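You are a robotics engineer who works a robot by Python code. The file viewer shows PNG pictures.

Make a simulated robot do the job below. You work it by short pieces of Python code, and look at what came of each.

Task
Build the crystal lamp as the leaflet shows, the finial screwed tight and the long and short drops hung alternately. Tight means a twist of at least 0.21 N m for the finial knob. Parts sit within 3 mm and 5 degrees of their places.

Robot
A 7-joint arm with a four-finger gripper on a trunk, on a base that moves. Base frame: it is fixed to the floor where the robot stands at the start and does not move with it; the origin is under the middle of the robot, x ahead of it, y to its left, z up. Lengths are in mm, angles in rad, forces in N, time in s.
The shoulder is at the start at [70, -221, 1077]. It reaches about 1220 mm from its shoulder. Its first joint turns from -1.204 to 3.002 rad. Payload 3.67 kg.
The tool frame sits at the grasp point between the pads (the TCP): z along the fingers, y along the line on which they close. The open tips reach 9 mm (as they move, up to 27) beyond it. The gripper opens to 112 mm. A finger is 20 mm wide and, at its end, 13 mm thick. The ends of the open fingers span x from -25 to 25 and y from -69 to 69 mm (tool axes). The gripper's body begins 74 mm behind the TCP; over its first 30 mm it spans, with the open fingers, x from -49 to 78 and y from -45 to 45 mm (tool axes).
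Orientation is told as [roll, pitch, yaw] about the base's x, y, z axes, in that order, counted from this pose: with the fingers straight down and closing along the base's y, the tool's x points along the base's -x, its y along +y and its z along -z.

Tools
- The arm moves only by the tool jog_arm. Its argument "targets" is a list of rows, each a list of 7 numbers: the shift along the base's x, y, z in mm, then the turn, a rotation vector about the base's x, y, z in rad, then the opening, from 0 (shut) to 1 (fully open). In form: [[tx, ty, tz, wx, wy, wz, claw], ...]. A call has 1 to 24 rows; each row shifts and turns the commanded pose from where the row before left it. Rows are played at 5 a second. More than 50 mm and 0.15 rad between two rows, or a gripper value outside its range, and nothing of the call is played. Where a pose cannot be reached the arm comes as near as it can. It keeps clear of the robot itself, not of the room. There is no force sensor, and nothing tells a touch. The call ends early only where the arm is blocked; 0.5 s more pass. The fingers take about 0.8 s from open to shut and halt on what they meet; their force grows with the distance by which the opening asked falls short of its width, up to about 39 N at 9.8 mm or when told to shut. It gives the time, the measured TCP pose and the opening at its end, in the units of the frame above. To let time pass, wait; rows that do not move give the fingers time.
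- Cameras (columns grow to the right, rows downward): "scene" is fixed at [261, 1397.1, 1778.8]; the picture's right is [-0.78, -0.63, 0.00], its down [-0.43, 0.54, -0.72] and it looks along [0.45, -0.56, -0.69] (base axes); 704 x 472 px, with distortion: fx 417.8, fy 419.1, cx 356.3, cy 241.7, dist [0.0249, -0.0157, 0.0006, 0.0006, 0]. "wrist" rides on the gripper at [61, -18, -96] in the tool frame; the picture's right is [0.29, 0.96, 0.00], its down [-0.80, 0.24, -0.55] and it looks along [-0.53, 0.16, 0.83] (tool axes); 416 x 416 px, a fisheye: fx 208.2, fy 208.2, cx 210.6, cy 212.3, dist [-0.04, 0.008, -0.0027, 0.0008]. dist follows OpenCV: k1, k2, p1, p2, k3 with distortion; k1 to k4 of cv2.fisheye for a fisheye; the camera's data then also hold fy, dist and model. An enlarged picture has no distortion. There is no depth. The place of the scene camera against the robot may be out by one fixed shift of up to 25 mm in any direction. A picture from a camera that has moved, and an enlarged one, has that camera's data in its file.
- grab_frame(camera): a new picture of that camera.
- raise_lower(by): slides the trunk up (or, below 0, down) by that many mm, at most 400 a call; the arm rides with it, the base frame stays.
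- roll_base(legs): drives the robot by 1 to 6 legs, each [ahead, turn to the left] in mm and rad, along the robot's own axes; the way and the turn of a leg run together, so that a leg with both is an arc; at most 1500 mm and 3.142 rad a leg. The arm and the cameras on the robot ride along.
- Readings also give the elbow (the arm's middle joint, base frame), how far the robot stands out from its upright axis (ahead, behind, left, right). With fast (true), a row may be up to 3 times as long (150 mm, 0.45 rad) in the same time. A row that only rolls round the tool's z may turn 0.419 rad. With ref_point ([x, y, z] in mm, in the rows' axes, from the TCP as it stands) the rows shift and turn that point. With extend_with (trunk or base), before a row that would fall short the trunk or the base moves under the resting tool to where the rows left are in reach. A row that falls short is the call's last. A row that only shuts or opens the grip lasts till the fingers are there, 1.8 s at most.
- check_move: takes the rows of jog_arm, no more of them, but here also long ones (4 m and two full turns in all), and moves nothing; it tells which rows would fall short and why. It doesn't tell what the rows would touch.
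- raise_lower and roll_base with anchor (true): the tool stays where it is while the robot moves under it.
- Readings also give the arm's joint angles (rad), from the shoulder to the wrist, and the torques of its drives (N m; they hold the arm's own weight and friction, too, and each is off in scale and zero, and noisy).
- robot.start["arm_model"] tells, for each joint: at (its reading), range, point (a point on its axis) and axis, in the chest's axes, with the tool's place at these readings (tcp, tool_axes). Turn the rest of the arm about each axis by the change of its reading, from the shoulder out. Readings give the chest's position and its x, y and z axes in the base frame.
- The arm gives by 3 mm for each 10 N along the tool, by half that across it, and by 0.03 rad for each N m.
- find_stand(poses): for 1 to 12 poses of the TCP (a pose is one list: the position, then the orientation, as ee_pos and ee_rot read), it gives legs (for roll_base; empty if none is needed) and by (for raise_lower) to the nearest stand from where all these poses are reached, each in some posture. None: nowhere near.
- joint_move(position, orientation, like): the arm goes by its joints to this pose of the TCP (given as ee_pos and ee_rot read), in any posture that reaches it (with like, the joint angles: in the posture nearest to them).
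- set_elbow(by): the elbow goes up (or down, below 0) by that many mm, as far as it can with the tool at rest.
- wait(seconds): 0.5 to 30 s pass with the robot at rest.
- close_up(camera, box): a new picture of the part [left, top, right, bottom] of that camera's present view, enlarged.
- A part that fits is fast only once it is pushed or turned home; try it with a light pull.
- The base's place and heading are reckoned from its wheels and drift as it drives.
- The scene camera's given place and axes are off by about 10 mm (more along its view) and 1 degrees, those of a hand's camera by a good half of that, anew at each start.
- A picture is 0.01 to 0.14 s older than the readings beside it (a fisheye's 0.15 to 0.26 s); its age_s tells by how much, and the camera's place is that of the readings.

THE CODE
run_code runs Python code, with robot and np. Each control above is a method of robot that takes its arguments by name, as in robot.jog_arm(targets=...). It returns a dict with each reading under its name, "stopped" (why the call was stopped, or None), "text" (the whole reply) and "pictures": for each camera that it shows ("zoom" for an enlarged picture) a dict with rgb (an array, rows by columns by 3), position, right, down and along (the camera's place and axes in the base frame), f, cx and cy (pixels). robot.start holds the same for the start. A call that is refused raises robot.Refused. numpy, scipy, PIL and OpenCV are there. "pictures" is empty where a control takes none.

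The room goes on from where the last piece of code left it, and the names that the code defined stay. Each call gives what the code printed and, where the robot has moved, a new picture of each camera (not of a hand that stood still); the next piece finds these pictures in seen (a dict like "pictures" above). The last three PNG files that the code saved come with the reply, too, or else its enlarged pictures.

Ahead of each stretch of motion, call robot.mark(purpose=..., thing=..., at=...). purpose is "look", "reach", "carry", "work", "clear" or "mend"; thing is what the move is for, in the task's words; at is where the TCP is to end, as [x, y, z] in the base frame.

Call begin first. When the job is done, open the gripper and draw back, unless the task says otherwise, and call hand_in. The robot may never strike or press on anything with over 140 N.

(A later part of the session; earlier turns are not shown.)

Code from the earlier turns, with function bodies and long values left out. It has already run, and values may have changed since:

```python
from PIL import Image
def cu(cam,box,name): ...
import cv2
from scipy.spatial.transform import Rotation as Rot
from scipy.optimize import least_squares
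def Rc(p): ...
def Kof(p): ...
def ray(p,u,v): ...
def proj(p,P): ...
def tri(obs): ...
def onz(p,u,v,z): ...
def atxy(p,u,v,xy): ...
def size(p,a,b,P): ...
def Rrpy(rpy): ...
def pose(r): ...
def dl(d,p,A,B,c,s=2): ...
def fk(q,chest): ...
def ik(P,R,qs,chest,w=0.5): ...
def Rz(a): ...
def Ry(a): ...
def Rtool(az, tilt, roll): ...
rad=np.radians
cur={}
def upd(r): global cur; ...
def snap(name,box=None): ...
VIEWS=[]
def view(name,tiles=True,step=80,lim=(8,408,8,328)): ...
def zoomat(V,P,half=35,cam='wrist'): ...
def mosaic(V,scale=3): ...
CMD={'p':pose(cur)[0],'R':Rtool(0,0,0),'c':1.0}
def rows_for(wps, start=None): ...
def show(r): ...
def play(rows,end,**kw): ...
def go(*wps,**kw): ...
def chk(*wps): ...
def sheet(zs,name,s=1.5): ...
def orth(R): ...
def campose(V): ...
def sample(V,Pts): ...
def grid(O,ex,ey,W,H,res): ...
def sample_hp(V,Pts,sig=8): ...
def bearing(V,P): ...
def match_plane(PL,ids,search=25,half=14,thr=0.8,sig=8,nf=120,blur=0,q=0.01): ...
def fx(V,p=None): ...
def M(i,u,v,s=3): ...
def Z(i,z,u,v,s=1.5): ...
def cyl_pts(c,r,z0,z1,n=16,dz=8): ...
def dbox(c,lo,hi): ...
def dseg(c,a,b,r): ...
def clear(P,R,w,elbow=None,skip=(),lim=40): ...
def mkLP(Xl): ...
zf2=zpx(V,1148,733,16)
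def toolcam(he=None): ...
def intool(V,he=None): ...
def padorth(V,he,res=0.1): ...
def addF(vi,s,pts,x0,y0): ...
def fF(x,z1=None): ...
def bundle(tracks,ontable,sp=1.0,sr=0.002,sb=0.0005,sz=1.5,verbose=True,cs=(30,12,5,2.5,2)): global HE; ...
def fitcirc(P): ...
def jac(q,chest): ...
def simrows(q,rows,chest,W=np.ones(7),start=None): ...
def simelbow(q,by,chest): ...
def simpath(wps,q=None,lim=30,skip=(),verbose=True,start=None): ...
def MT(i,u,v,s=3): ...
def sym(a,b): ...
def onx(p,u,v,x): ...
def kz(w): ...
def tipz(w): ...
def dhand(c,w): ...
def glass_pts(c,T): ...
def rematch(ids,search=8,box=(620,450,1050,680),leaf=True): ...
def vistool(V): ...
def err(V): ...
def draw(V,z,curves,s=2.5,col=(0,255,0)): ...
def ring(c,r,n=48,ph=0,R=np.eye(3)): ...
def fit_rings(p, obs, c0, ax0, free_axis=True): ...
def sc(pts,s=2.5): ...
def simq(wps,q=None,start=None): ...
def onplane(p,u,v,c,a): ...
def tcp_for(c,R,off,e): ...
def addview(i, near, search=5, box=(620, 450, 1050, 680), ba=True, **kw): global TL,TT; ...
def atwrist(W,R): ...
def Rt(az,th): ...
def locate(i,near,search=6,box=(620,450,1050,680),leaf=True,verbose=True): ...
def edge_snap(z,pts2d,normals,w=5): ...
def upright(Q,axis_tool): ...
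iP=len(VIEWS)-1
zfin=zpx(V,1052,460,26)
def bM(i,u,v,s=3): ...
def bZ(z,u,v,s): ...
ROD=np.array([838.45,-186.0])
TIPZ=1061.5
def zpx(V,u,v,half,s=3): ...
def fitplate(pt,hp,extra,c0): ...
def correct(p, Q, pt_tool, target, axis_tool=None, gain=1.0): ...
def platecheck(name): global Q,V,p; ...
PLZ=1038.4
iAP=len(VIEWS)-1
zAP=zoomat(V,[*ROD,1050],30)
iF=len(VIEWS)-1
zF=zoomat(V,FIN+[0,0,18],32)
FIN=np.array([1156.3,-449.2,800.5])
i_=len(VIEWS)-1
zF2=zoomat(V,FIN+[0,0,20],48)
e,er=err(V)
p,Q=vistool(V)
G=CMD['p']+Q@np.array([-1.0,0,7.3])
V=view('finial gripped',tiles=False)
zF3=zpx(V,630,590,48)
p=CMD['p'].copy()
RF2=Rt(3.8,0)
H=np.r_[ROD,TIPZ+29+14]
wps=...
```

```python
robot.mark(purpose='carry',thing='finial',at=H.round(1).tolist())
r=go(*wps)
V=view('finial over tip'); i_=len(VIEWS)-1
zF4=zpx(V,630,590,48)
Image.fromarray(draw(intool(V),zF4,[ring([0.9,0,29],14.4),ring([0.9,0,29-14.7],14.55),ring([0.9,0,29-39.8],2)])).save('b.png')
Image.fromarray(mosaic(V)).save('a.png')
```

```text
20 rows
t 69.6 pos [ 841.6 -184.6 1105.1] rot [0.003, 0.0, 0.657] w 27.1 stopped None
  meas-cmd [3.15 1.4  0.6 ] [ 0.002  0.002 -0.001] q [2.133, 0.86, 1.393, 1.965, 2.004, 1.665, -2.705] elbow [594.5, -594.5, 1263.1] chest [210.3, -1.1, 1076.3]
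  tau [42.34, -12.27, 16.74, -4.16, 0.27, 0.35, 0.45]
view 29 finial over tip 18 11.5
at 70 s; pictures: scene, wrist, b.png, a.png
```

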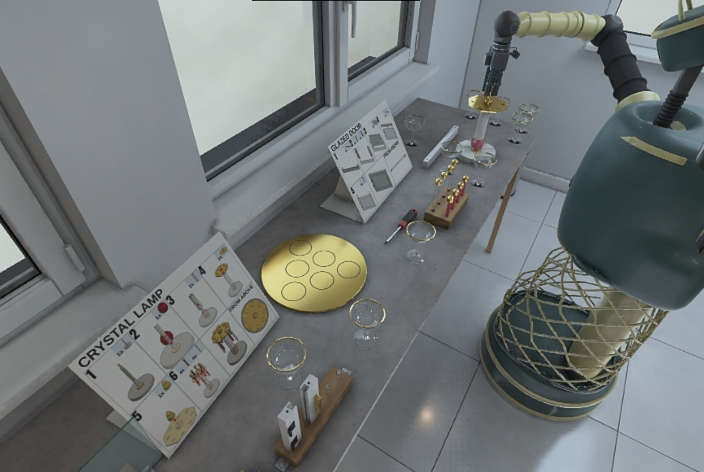

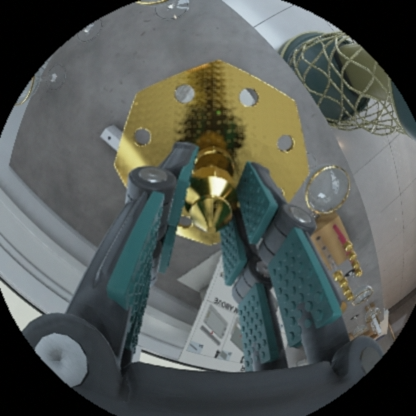

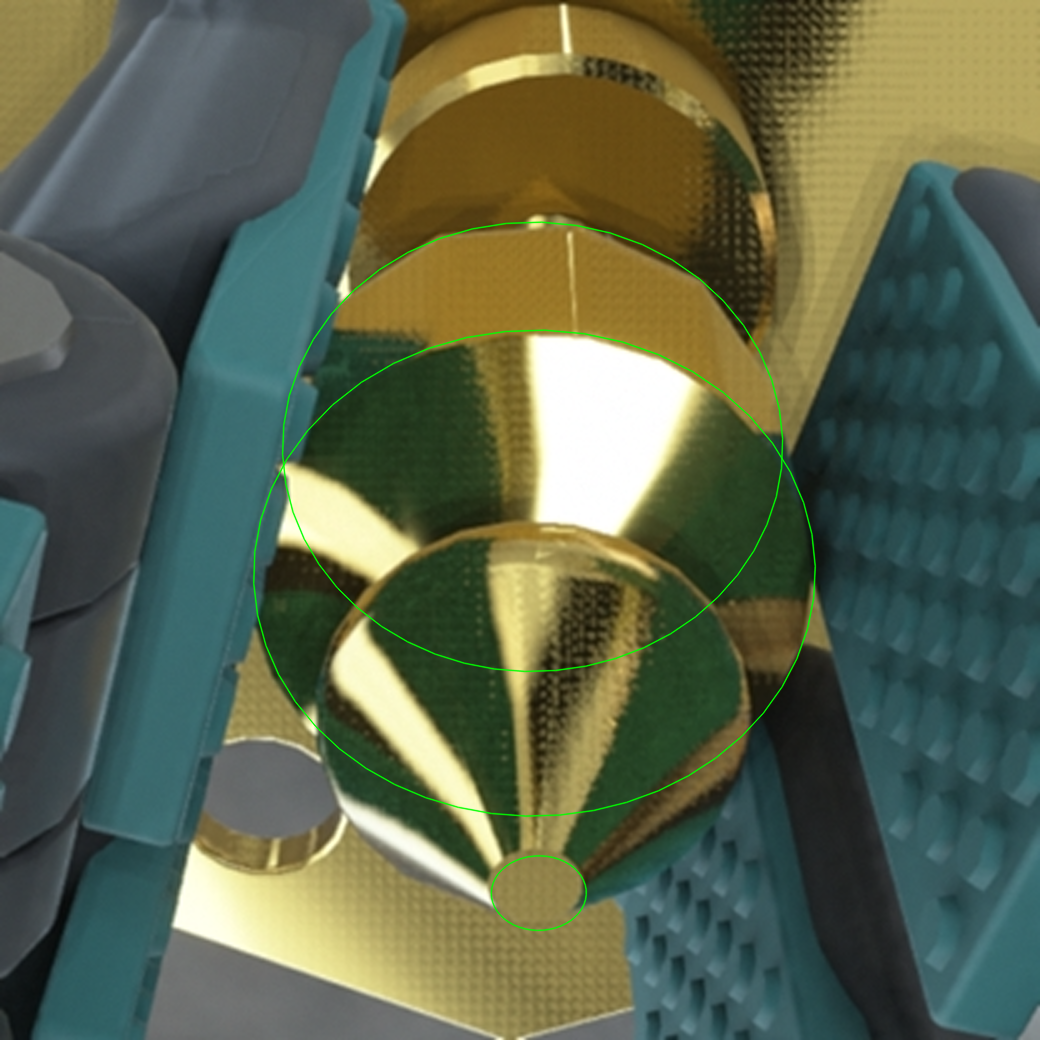

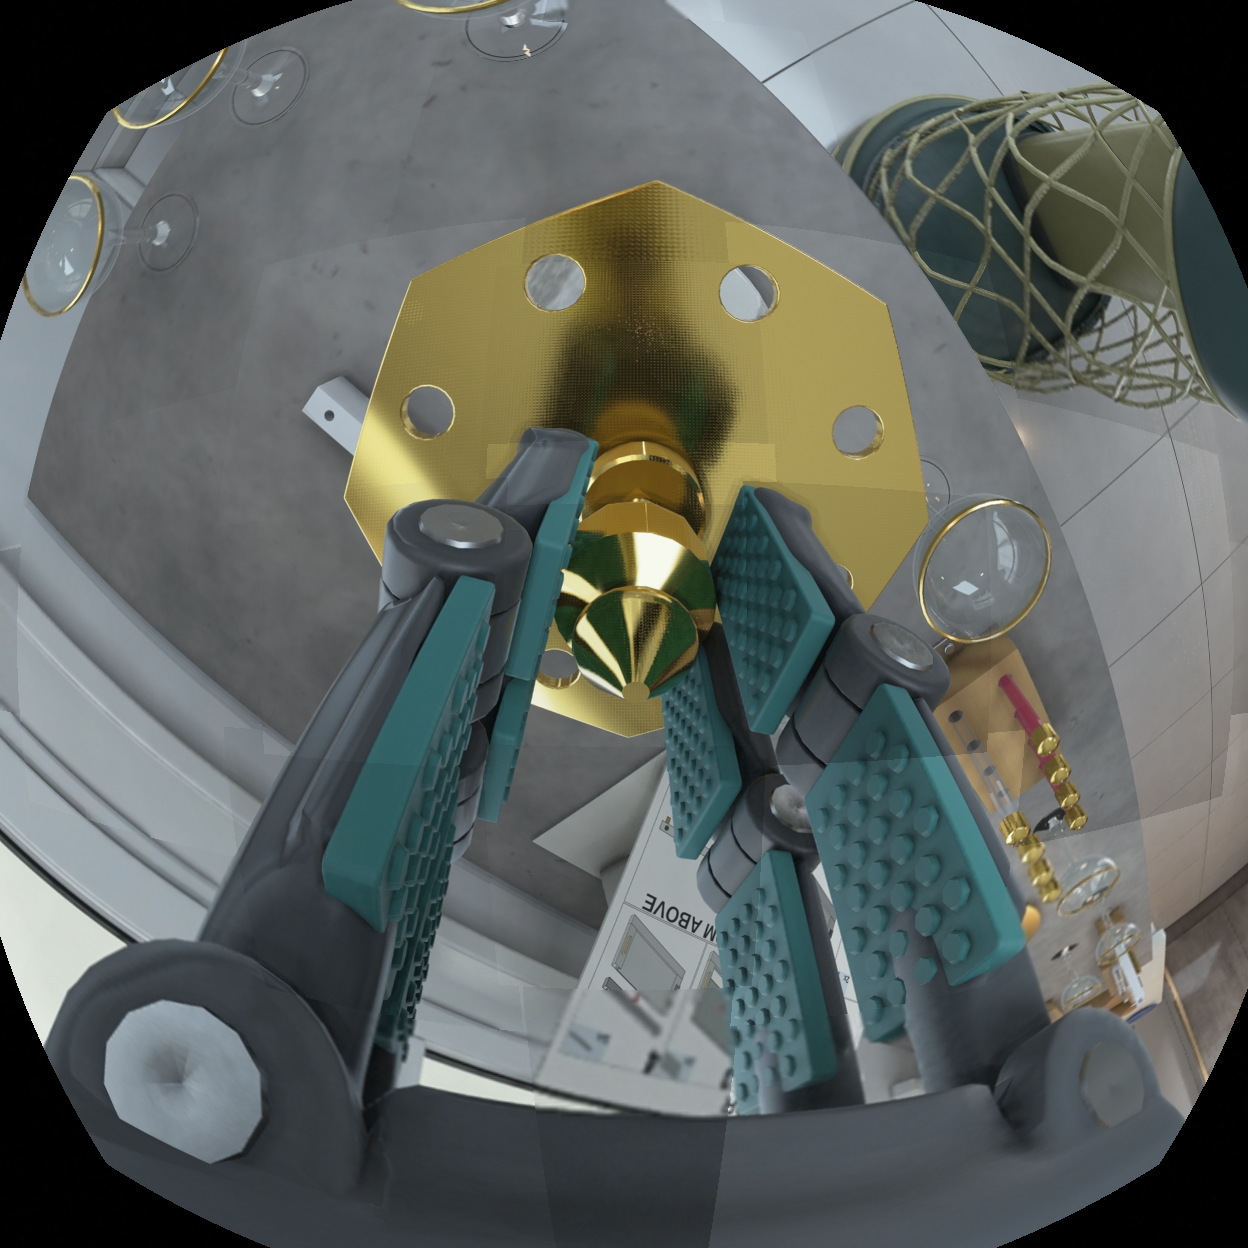

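```python
def profiles(V,Pts):
    # Pts: N x M x 3 in the frame of V; one tile per profile
    o,R=campose(V); c=(Pts-o)@R; X_=c[...,0]/np.maximum(c[...,2],1e-3);Y_=c[...,1]/np.maximum(c[...,2],1e-3)
    out=np.zeros(Pts.shape,'f4'); ok=np.zeros(len(Pts),bool)
    for z in sorted(V['tiles'],key=lambda z:z['f']):
        mu=(X_*z['f']+z['cx']).astype('f4');mv=(Y_*z['f']+z['cy']).astype('f4');h,w=z['rgb'].shape[:2]
        m=((mu>1)&(mu<w-2)&(mv>1)&(mv<h-2)&(c[...,2]>1)).all(1)
        if m.any(): out[m]=cv2.remap(z['rgb'].astype('f4'),mu,mv,cv2.INTER_CUBIC)[m]; ok|=m
    return out,ok
def visible(Pt,w,extra=None):
    o=toolcam()[0]; vis=np.ones(len(Pt),bool)
    for t in np.linspace(0.15,0.99,50):
        c=o+(Pt-o)*t; D=dhand(c,w); d=np.minimum(D['finger'],D['link'])
        if extra is not None: d=np.minimum(d,extra(c))
        vis&=d>1.5
    return vis
def plate_model():
    P=[];N=[];K=[]
    for k in range(8):
        c=58*np.array([np.cos(k*np.pi/4),np.sin(k*np.pi/4),0])
        for a_ in np.linspace(0,2*np.pi,28,endpoint=False):
            n=np.array([np.cos(a_),np.sin(a_),0]);P.append(c+6.8*n);N.append(n);K.append(k)
        n=c/58;t=np.array([-n[1],n[0],0])
        for s_ in np.linspace(-27,27,14): P.append(73.9*n+s_*t);N.append(n);K.append(8+k)
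    return np.array(P),np.array(N),np.array(K)
PM,PN,PK=plate_model()
def edgefit(V,c0,R0,PM,PN,grp,extra=None,wins=(3,2,1.2,0.7,0.5),free=(1,1,1,1,1,1),gprior=0.3,keep=None,name=None,vs=2):
    # model frame -> tool frame; grp: group index of each point, each group has a free edge offset
    VT=intool(V); w=V['r']['width']; c=np.array(c0,float);R=R0.copy(); o=toolcam()[0]; ng=grp.max()+1; off=np.zeros(ng)
    vis=visible(c+PM@R.T,w,extra)
    if keep is not None: vis&=keep
    for win in wins:
        t=np.arange(-win-.3,win+.3,0.04); P=c+(PM+off[grp,None]*PN)@R.T; N=PN@R.T
        pr,ok=profiles(VT,P[:,None,:]+t[None,:,None]*N[:,None,:]); pr=cv2.GaussianBlur(np.log(np.maximum(pr,0)+25),(0,0),sigmaX=3,sigmaY=0.01)
        g=np.linalg.norm(pr[:,2:]-pr[:,:-2],axis=2); g[:,:6]=0;g[:,-6:]=0; k=g.argmax(1); st=g.max(1); m=ok&vis&(st>0.012)&(k>6)&(k<g.shape[1]-7)
        E=P+t[k+1][:,None]*N; D=(E-o)[m]
        def f(x):
            Rr=Rot.from_rotvec(x[3:6]).as_matrix()@R; cc=c+x[:3]; Pm=cc+(PM[m]+(off+x[6:])[grp[m],None]*PN[m])@Rr.T; a=Rr[:,2]
            Ei=o+D*(((Pm-o)@a)/(D@a))[:,None]
            return ((Ei-Pm)*(PN[m]@Rr.T)).sum(1)
        pri=np.r_[np.where(free[:3],10,0.01),np.where(free[3:],0.05,1e-5),np.full(ng,gprior)]
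        x=np.zeros(6+ng)
        for cs in (win/2,win/4,max(win/6,0.08)):
            wt=1/(1+(f(x)/cs)**2)
            x=least_squares(lambda x:np.r_[f(x)*wt/0.1,(x+np.r_[np.zeros(6),off])/pri],x,x_scale=np.r_[1,1,1,.01,.01,.01,np.ones(ng)]).x
        rs=f(x); c=c+x[:3];R=Rot.from_rotvec(x[3:6]).as_matrix()@R;off=off+x[6:]
    print('edgefit n',m.sum(),'inl',(abs(rs)<0.2).sum(),'mad',np.median(abs(rs)).round(3),'off',off)
    if name:
        im=mosaic(V,3); pw=fx(VT); q=proj(pw,c+(PM+off[grp,None]*PN)@R.T)*3+1; inl=np.zeros(len(PM),bool); inl[np.where(m)[0][abs(rs)<0.2]]=True
        for (u,v),a_,b_ in zip(q,vis,inl):
            if a_: cv2.circle(im,(int(round(u)),int(round(v))),1,(0,255,0) if b_ else (255,0,0),-1)
        Image.fromarray(im[100:900,230:1030]).resize((1200,1200),Image.LANCZOS).save(name+'.png')
    return c,R
def platefit(V,yaw,extra=None,name=None,centre=None,skip=(),**kw):
    p,Q=vistool(V); centre=np.r_[ROD,PLZ] if centre is None else centre
    c,R=edgefit(V,(centre-p)@Q,Q.T@Rz(yaw),PM,PN,(PK>7).astype(int),extra,name=name,keep=~np.isin(PK,skip),**kw)
    Rw=Q@R; print('plate world',p+Q@c,'yaw',np.degrees(np.arctan2(Rw[1,0],Rw[0,0])).round(2),'normal',Rw[:,2]*1000)
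    return c,R
locate(iAP,[17,21,14])
V25=VIEWS[iAP]
c25,R25=platefit(V25,rad(29.3),name='b')
p,Q=vistool(V25); t25=onplane(fx(intool(V25),zAP),*sc([(499,639)])[0],c25+R25[:,2]*(TIPZ-PLZ),R25[:,2]); TIPP=(t25-c25)@R25; print('tip in plate',TIPP,'world',p+Q@t25)
hubc=onplane(fx(intool(V25),zAP),*sc([(483,549)])[0],c25+R25[:,2]*12.6,R25[:,2]);print('bore in plate',(hubc-c25)@R25)
exF=lambda c:np.minimum(dseg(c,(0.8,0,28),(0.8,0,16),15),dseg(c,(0.8,0,16),(0.8,0,-2),11))
c,R=platefit(V,rad(29.3),extra=exF,name='a')
print('tip in tool',c+R@TIPP)
```

```text
locate 25 n 415 inl 304 d [-0.73 -0.05 -1.52] [ 1.1 -0.1  0.2] sd [0.12 0.09 0.04] [0.1 0.3 0.1]
edgefit n 195 inl 137 mad 0.102 off [ 0.075 -0.077]
plate world [ 838.678 -185.282 1038.416] yaw 29.36 normal [  3.806  -3.827 999.985]
tip in plate [-0.546 -0.732 23.1  ] world [ 838.649 -186.276 1061.512]
bore in plate [-0.148  0.002 12.6  ]
edgefit n 166 inl 114 mad 0.105 off [ 0.14  -0.252]
plate world [ 840.321 -184.039 1038.77 ] yaw 29.26 normal [ -7.336  -5.986 999.955]
tip in tool [ 3.245  0.817 42.76 ]
at 70 s; pictures: b.png, a.png
```

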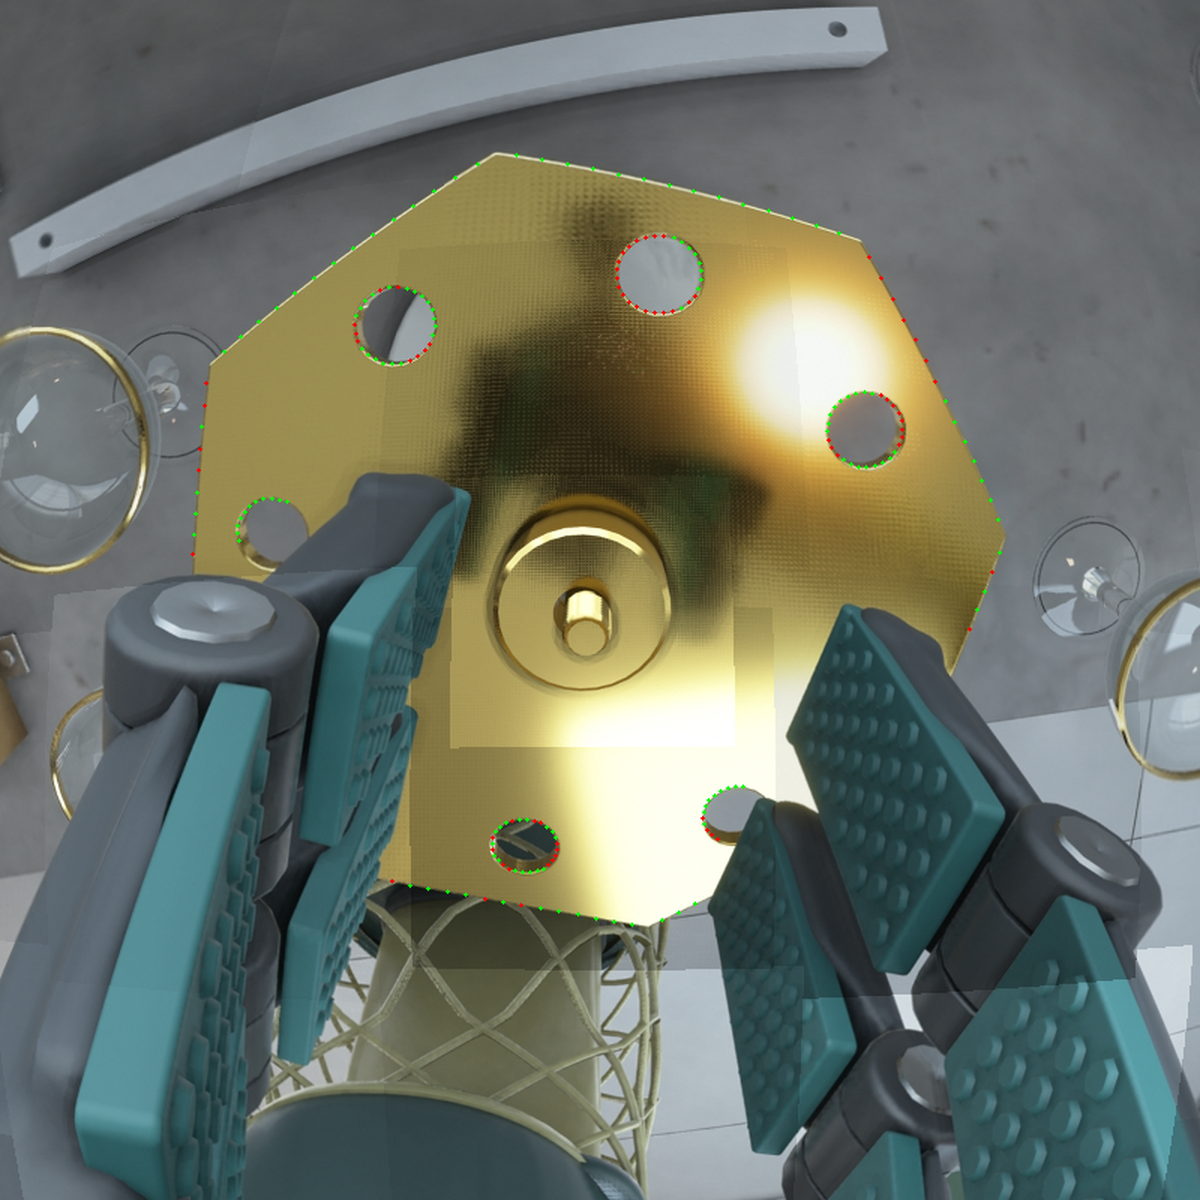

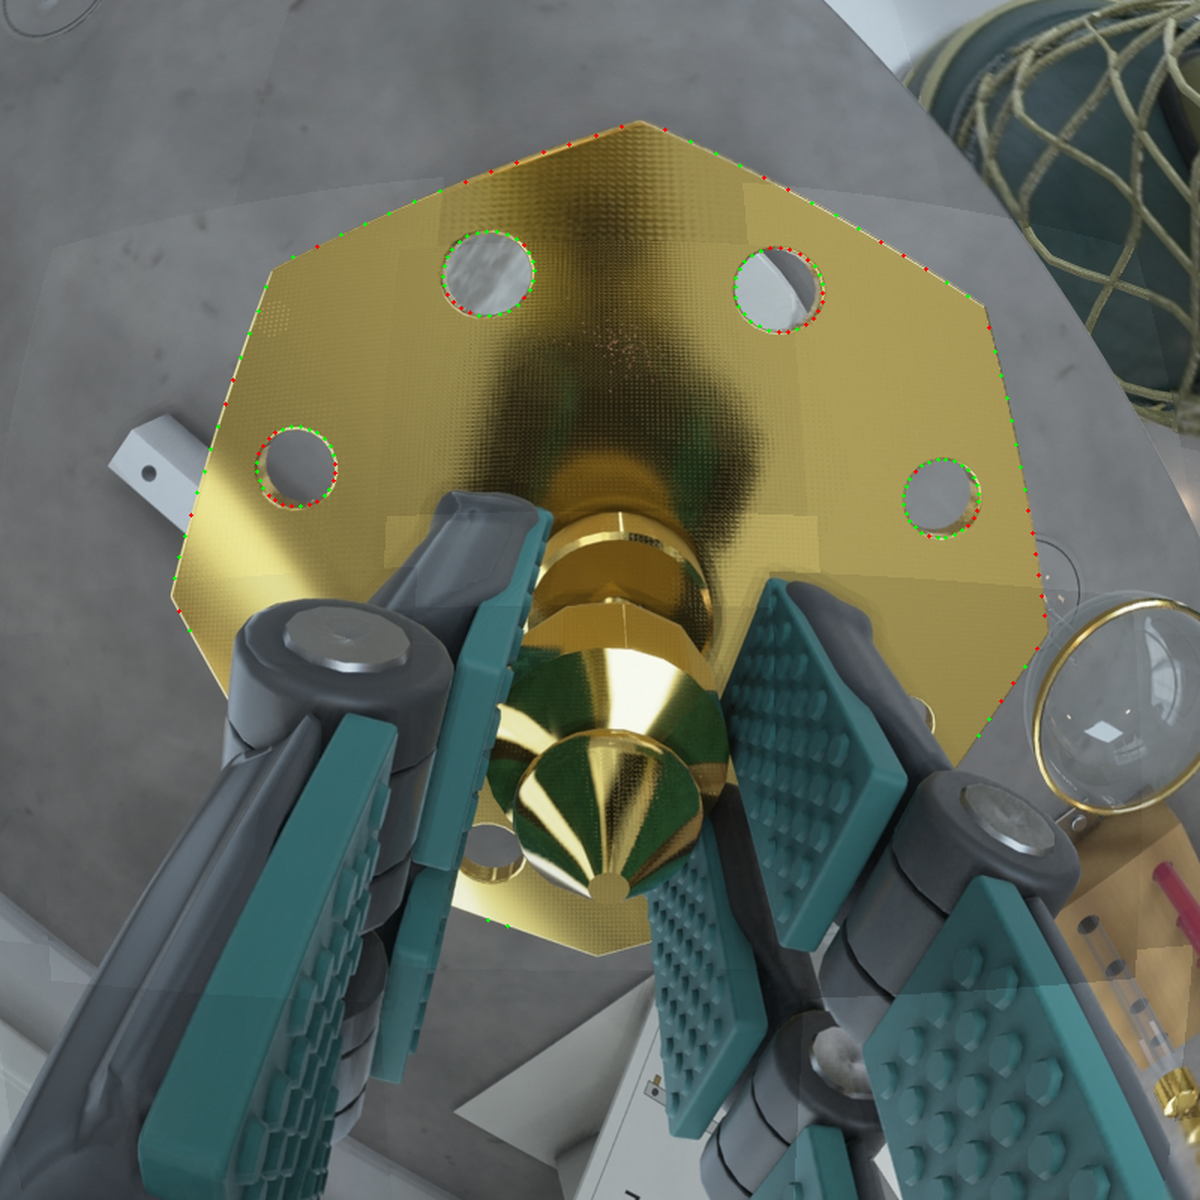

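```python
FB=np.array([0.6,-0.1,29.3])
p,Q=vistool(V); tt=c+R@TIPP
G=CMD['p']+Q@(tt-FB)*[0.85,0.85,1]+[0,0,2.0]
robot.mark(purpose='carry',thing='finial',at=G.round(1).tolist())
r=go((G,None,None,6))
def pview(name,yaw,extra=exF,img='a',**kw):
    global V
    V=view(name,lim=(88,328,8,248)); zpx(V,630,590,48)
    return platefit(V,yaw,extra=extra,name=img,**kw)
c,R=pview('finial close',rad(29.3)); print('tip in tool',c+R@TIPP)
```

```text
2 rows
t 70.4 pos [ 840.3 -186.2 1093.2] rot [0.003, 0.001, 0.658] w 27.1 stopped None
  meas-cmd [4.1   0.535 0.164] [ 0.002  0.003 -0.   ] q [2.122, 0.869, 1.384, 1.983, 1.991, 1.651, -2.7] elbow [594.8, -595.6, 1264.5] chest [210.4, -1.3, 1076.3]
  tau [42.98, -13.12, 16.96, -4.58, 0.3, 0.42, 0.41]
view 30 finial close 9 5.6
edgefit n 168 inl 117 mad 0.117 off [ 0.156 -0.216]
plate world [ 839.985 -184.766 1036.919] yaw 29.12 normal [-10.408  -6.25  999.926]
tip in tool [ 1.186  0.324 32.941]
at 70 s; pictures: scene, wrist, a.png
```

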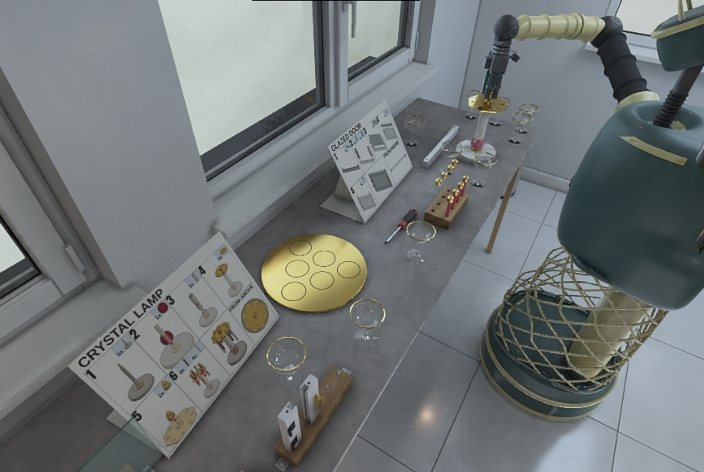

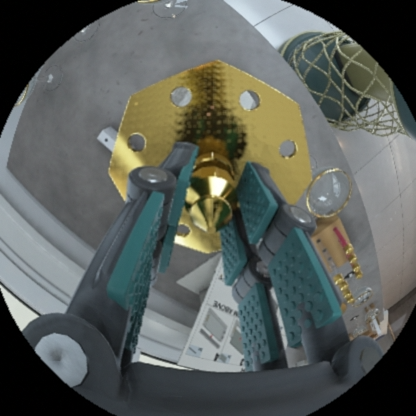

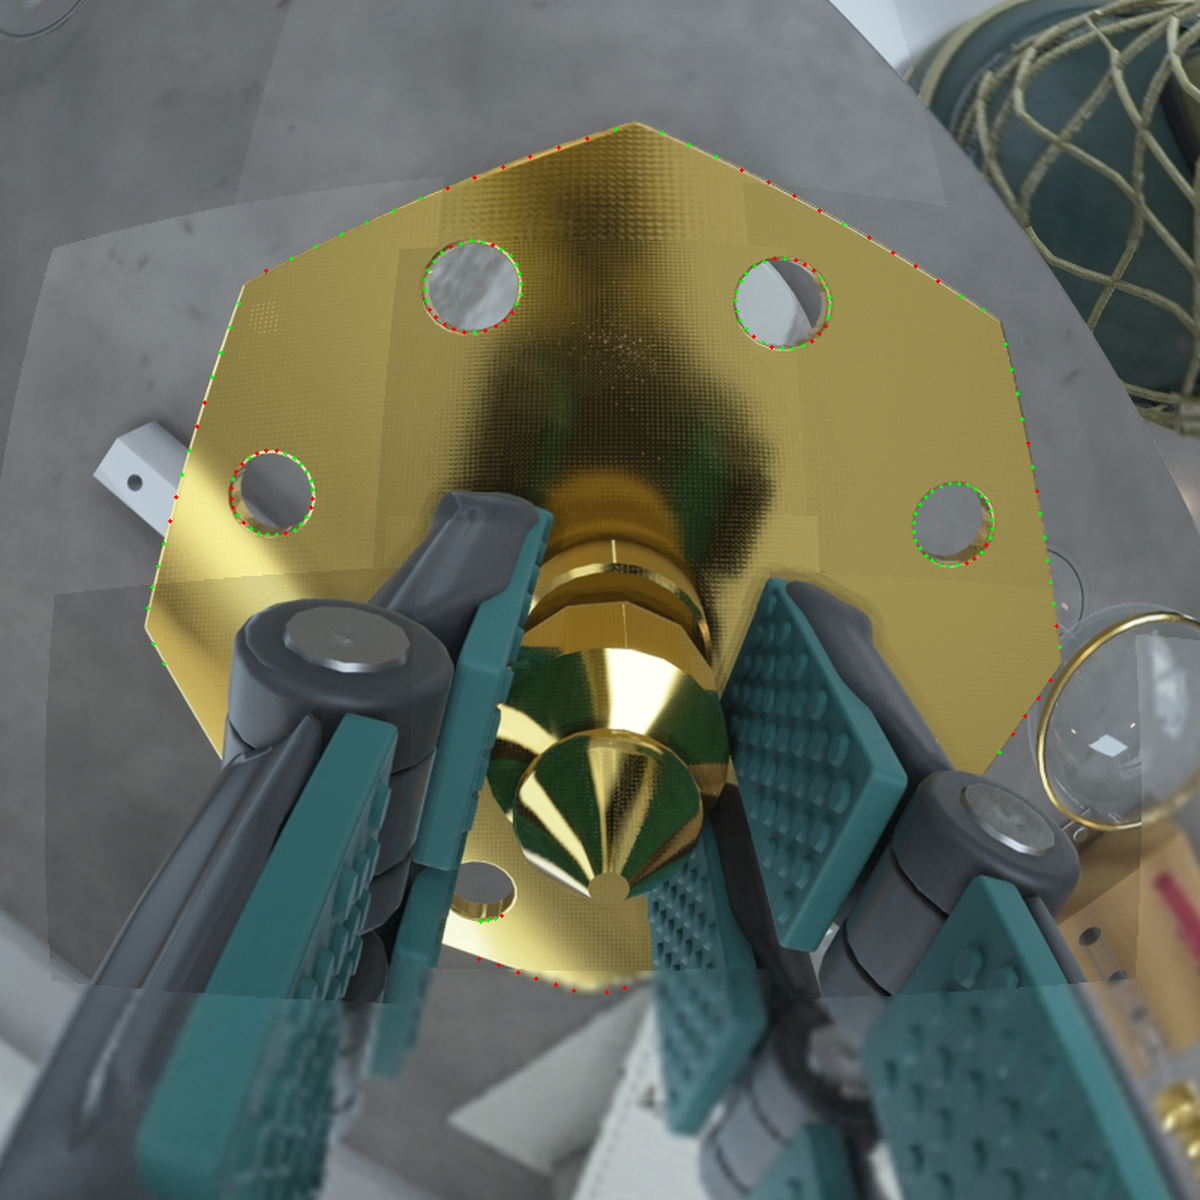

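```python
p,Q=vistool(V); tt=c+R@TIPP
G=CMD['p']+Q@(tt-FB)*[0.7,0.7,1]
r=go((G+[0,0,1],None,None),(G-[0,0,1.5],None,None),(G-[0,0,3.5],None,None))
c,R=pview('finial on tip',rad(29.3)); print('tip in tool',c+R@TIPP)
Image.fromarray(draw(intool(V),V['tiles'][-1],[ring(FB,14.4),ring(FB-[0,0,14.7],14.55),ring(FB-[0,0,39.8],2)])).save('a.png')
zs_=robot.close_up(camera='scene',box=[460,70,520,120])['pictures']['zoom'];Image.fromarray(zs_['rgb']).save('b.png')
```

```text
3 rows
t 71.4 pos [ 839.9 -185.  1085.4] rot [0.001, -0.001, 0.658] w 27.1 stopped None
  meas-cmd [ 4.206  1.743 -0.495] [ 0.001 -0.    -0.   ] q [2.117, 0.871, 1.379, 1.991, 1.983, 1.641, -2.697] elbow [594.9, -593.5, 1259.9] chest [210.5, -1.4, 1076.3]
  tau [42.6, -12.71, 17.01, -3.87, 0.79, 0.34, 0.35]
view 31 finial on tip 9 5.6
edgefit n 176 inl 120 mad 0.112 off [ 0.075 -0.234]
plate world [ 840.21  -184.915 1039.543] yaw 29.27 normal [ -9.106  -4.929 999.946]
tip in tool [ 1.186 -0.285 23.355]
at 71 s; pictures: scene, wrist, a.png, b.png
```

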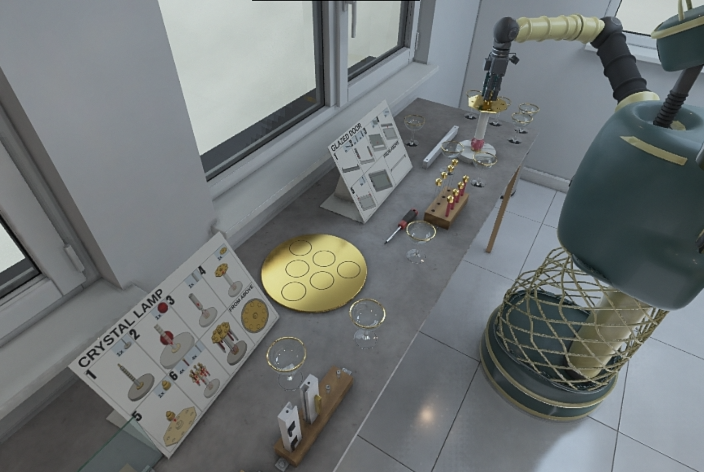

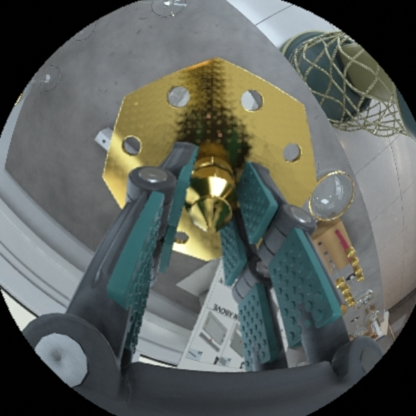

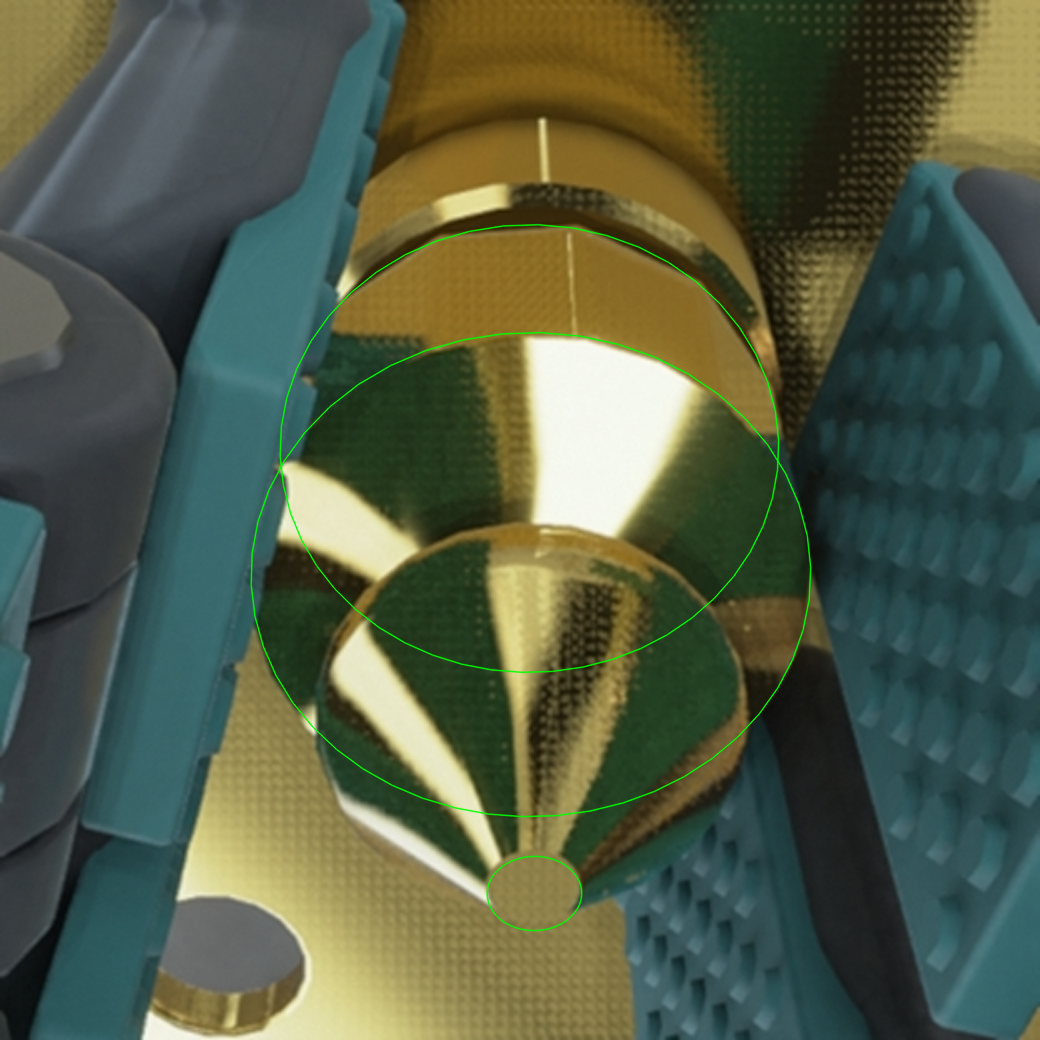

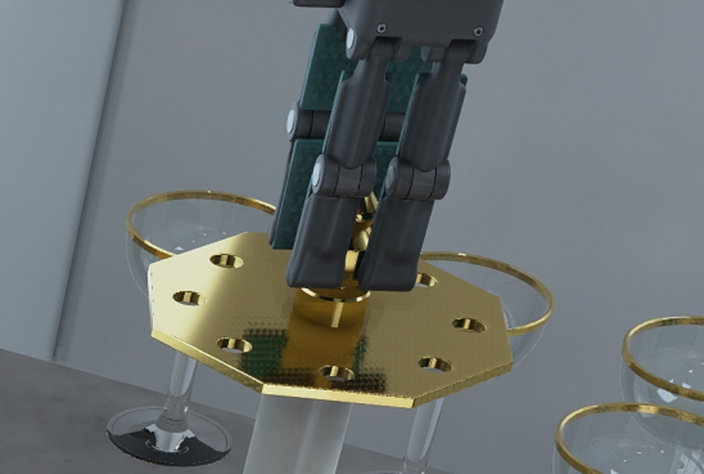

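```python
AZ=3.8
def roll_rows(ang,step=0.41):
    n=int(np.ceil(abs(ang)/step-1e-9)); z=CMD['R'][:,2]
    rows=[[0,0,0,*map(float,z*ang/n),float(CMD['c'])] for i in range(n)]
    return rows,(CMD['p'],Rot.from_rotvec(z*ang).as_matrix()@CMD['R'],CMD['c'])
def gap(c,R): return (c+R[:,2]*12.6)[2]-FB[2]
print('gap',gap(c,R))
robot.mark(purpose='work',thing='finial',at=(CMD['p']-[0,0,4]).round(1).tolist())
AZ-=1.16
r=go((CMD['p']+[-0.2,-0.3,-2.0],Rt(AZ,0),None))
c,R=pview('screw1',rad(29.3)); print('tip in tool',c+R@TIPP,'gap',gap(c,R))
```

```text
gap 4.551257914103697
9 rows
t 73.6 pos [ 839.7 -186.2 1084.9] rot [0.003, -0.006, -0.493] w 27.0 stopped None
  meas-cmd [4.206 0.843 1.005] [-0.    -0.007  0.009] q [2.222, 0.855, 1.246, 1.998, 2.016, 1.567, -1.576] elbow [578.7, -593.2, 1289.8] chest [209.6, -1.7, 1078.5]
  tau [38.22, -15.56, 15.43, -2.49, 1.59, -0.21, 0.45]
view 32 screw1 9 5.8
edgefit n 165 inl 109 mad 0.15 off [ 0.231 -0.39 ]
plate world [ 838.281 -185.877 1039.865] yaw 28.96 normal [ -0.446  -1.713 999.998]
tip in tool [ 0.514 -0.189 23.123] gap 4.321178415059702
at 74 s; pictures: scene, wrist, a.png
```

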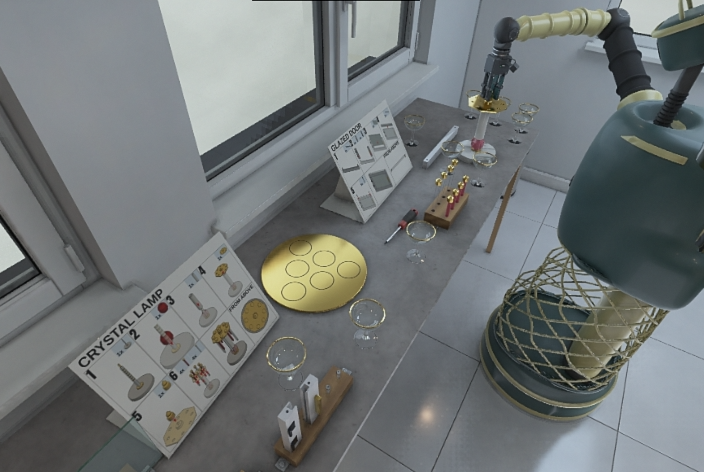

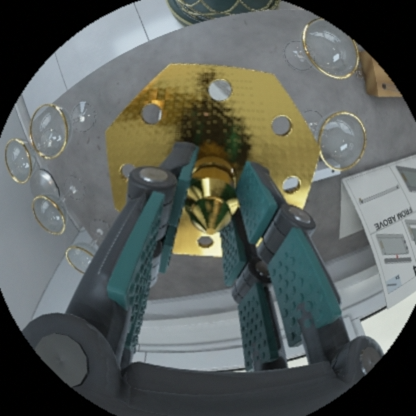

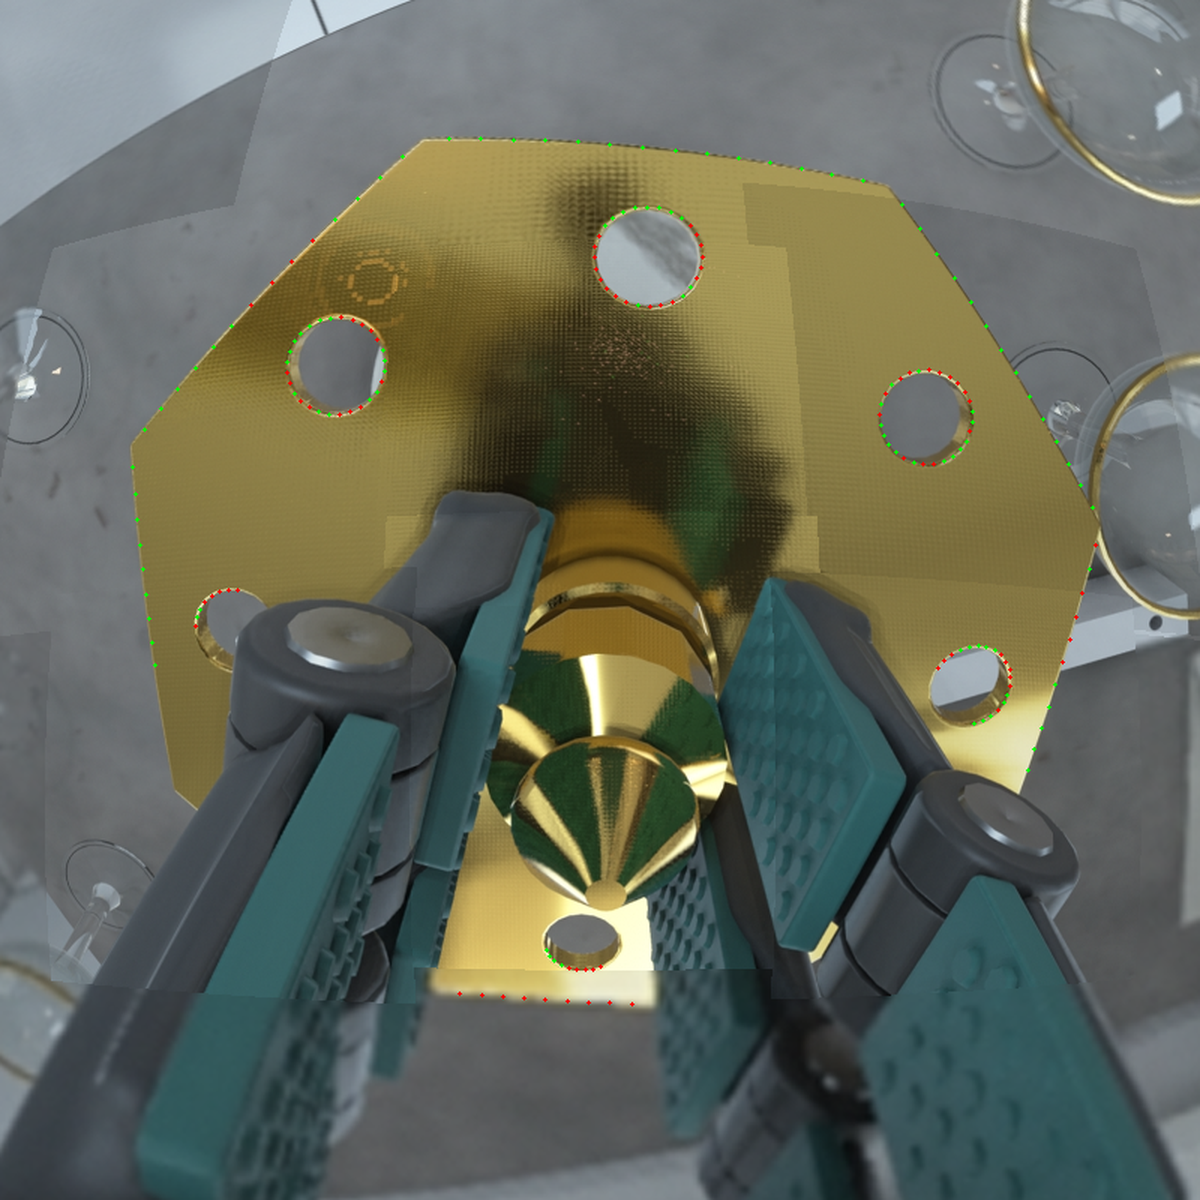

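```python
def side(r,base=(0.25,0.38)):
    J=jac(np.array(r['joint angles']),np.array(r['chest position'])); p,R=pose(r); d=R[:,2]*22
    A=np.array([(J[:3,i]+np.cross(J[3:,i],d))[:2] for i in (4,5)])/1000
    F=np.linalg.solve(A,np.array(r['joint torques'][4:6])-base); return F   # force the arm puts on the part
print(side(cur),side(VIEWS[31]['r']),side(VIEWS[30]['r']))
for v in VIEWS[12:]: print(v['name'],v['r']['joint torques'][4:],np.round(v['r']['ee_rot'][2],2))
rows,end=roll_rows(0.82);print(robot.check_move(targets=rows)['text'])
```

```text
[-3.68   4.757] [-1.908  1.153] [-0.258 -0.052]
above sleeve [0.14, 0.34, 0.43] -2.84
sleeve gripped [0.13, 0.42, 0.44] -2.84
sleeve by rod [0.31, 0.44, 0.41] 3.05
sleeve on tip [0.28, 0.47, 0.43] 3.04
sleeve down [0.61, -0.42, 0.38] 3.04
after sleeve [0.12, 0.46, 0.5] 3.04
above plate [0.16, 0.36, 0.44] 2.8
round hub [0.16, 0.33, 0.41] 2.8
plate lifted [0.25, 0.47, 0.39] 2.8
plate over tip [0.26, 0.48, 0.4] 2.79
plate close [0.3, 0.5, 0.45] 2.8
plate entering [0.2, 0.31, 0.42] 2.8
plate down [0.1, 0.37, 0.45] 2.8
after plate [0.16, 0.41, 0.45] 2.8
above finial [0.17, 0.33, 0.48] -1.64
round finial [0.15, 0.35, 0.5] -1.64
finial gripped [0.24, 0.39, 0.38] -1.64
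finial over tip [0.27, 0.35, 0.45] 0.66
finial close [0.3, 0.42, 0.41] 0.66
finial on tip [0.79, 0.34, 0.35] 0.66
screw1 [1.59, -0.21, 0.45] -0.49
every row is in reach
at 74 s; pictures: scene, wrist
```

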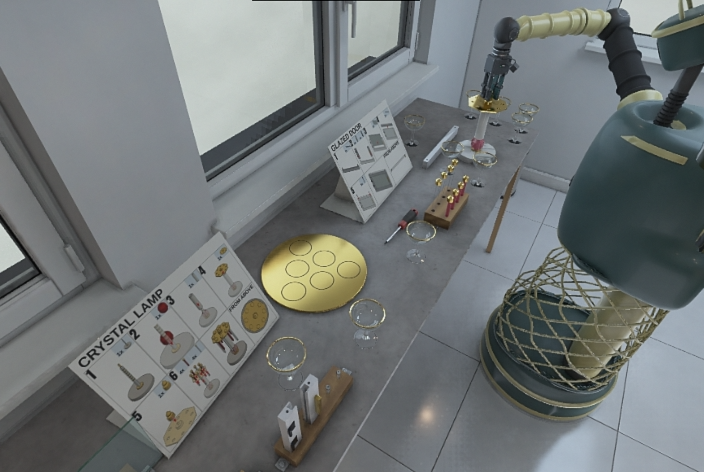

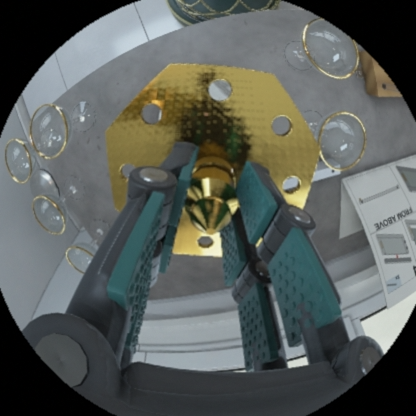

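```python
def stroke(ang,shift=None,pre=(),post=()):
    global AZ
    rows=[];st=(CMD['p'],CMD['R'],CMD['c'])
    w=list(pre)
    if shift is not None: w=[(CMD['p']+shift,None,None)]+w
    if w: rows,st=rows_for(w)
    n=int(np.ceil(abs(ang)/0.41-1e-9)); z=st[1][:,2]
    rows+=[[0,0,0,*map(float,z*ang/n),float(st[2])] for i in range(n)]
    st=(st[0],Rot.from_rotvec(z*ang).as_matrix()@st[1],st[2])
    if post:
        r2,st=rows_for(post,start=st); rows+=r2
    r=play(rows,st); AZ-=ang; print('  side',side(r),'tau7',r['joint torques'][6]); return r
r=stroke(2.05,shift=[0.9,-1.1,0])
c,R=pview('screw2',rad(29.3)); print('tip in tool',c+R@TIPP,'gap',gap(c,R))
```

```text
t 75.3 pos [ 838.4 -186.4 1084.9] rot [-0.001, -0.001, -2.548] w 27.0 stopped None
  meas-cmd [2.006 1.743 1.005] [0.    0.001 0.004] q [2.435, 0.784, 0.97, 1.995, 2.129, 1.419, 0.393] elbow [550.0, -566.6, 1362.5] chest [210.3, -0.7, 1077.6]
  tau [38.94, -15.48, 13.15, -7.22, -0.59, 0.93, 0.45]
  side [ 1.655 -3.814] tau7 0.45
view 33 screw2 9 5.7
edgefit n 182 inl 117 mad 0.143 off [ 0.172 -0.132]
plate world [ 837.952 -185.272 1039.916] yaw 27.28 normal [  6.011   3.992 999.974]
tip in tool [ 0.512 -0.43  22.875] gap 4.080573669661003
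at 75 s; pictures: scene, wrist, a.png
```

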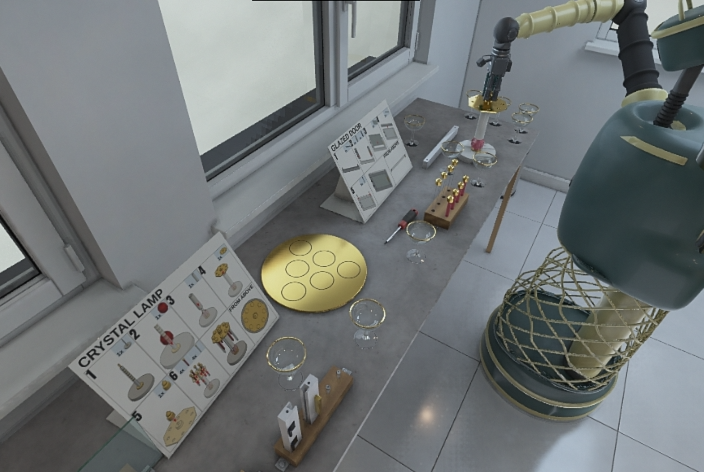

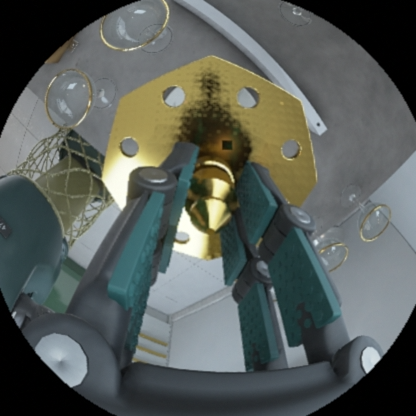

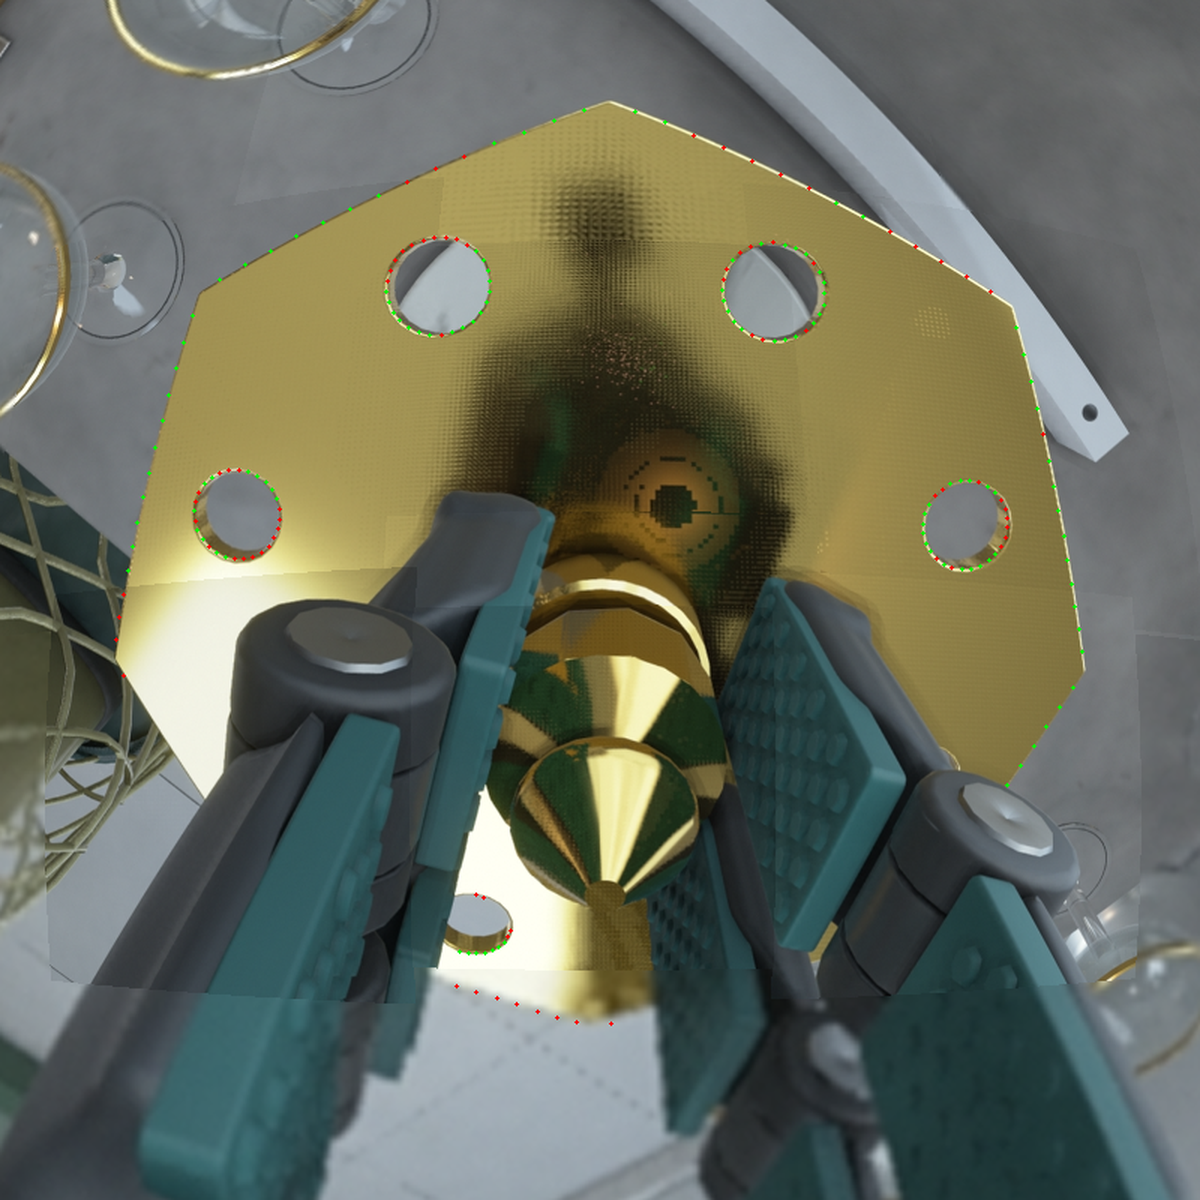

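```python
r=stroke(2.45,shift=[-0.2,0.5,0])
c,R=pview('screw3',rad(27.0)); print('tip in tool',c+R@TIPP,'gap',gap(c,R))
Image.fromarray(draw(intool(V),V['tiles'][-1],[ring(FB,14.4),ring(FB-[0,0,14.7],14.55),ring(FB-[0,0,39.8],2)])).save('b.png')
zs_=robot.close_up(camera='scene',box=[440,85,540,175])['pictures']['zoom'];Image.fromarray(zs_['rgb']).save('c.png')
```

```text
t 77.1 pos [ 838.3 -185.  1084.3] rot [-0.002, -0.004, 1.277] w 27.0 stopped None
  meas-cmd [2.106 2.643 0.405] [ 0.003 -0.003 -0.005] q [2.742, 0.515, 0.517, 1.997, 2.433, 1.117, 2.587] elbow [488.4, -462.7, 1489.8] chest [210.4, -0.8, 1077.7]
  tau [34.29, -13.46, 9.36, -8.84, 0.22, 1.19, 0.47]
  side [-2.406 -2.302] tau7 0.47
view 34 screw3 9 6.0
edgefit n 174 inl 128 mad 0.105 off [0.239 0.003]
plate world [ 839.336 -184.917 1039.486] yaw 26.86 normal [-10.029  -4.115 999.941]
tip in tool [ 0.216  0.006 22.487] gap 3.685991143911277
at 77 s; pictures: scene, wrist, a.png, b.png, c.png
```

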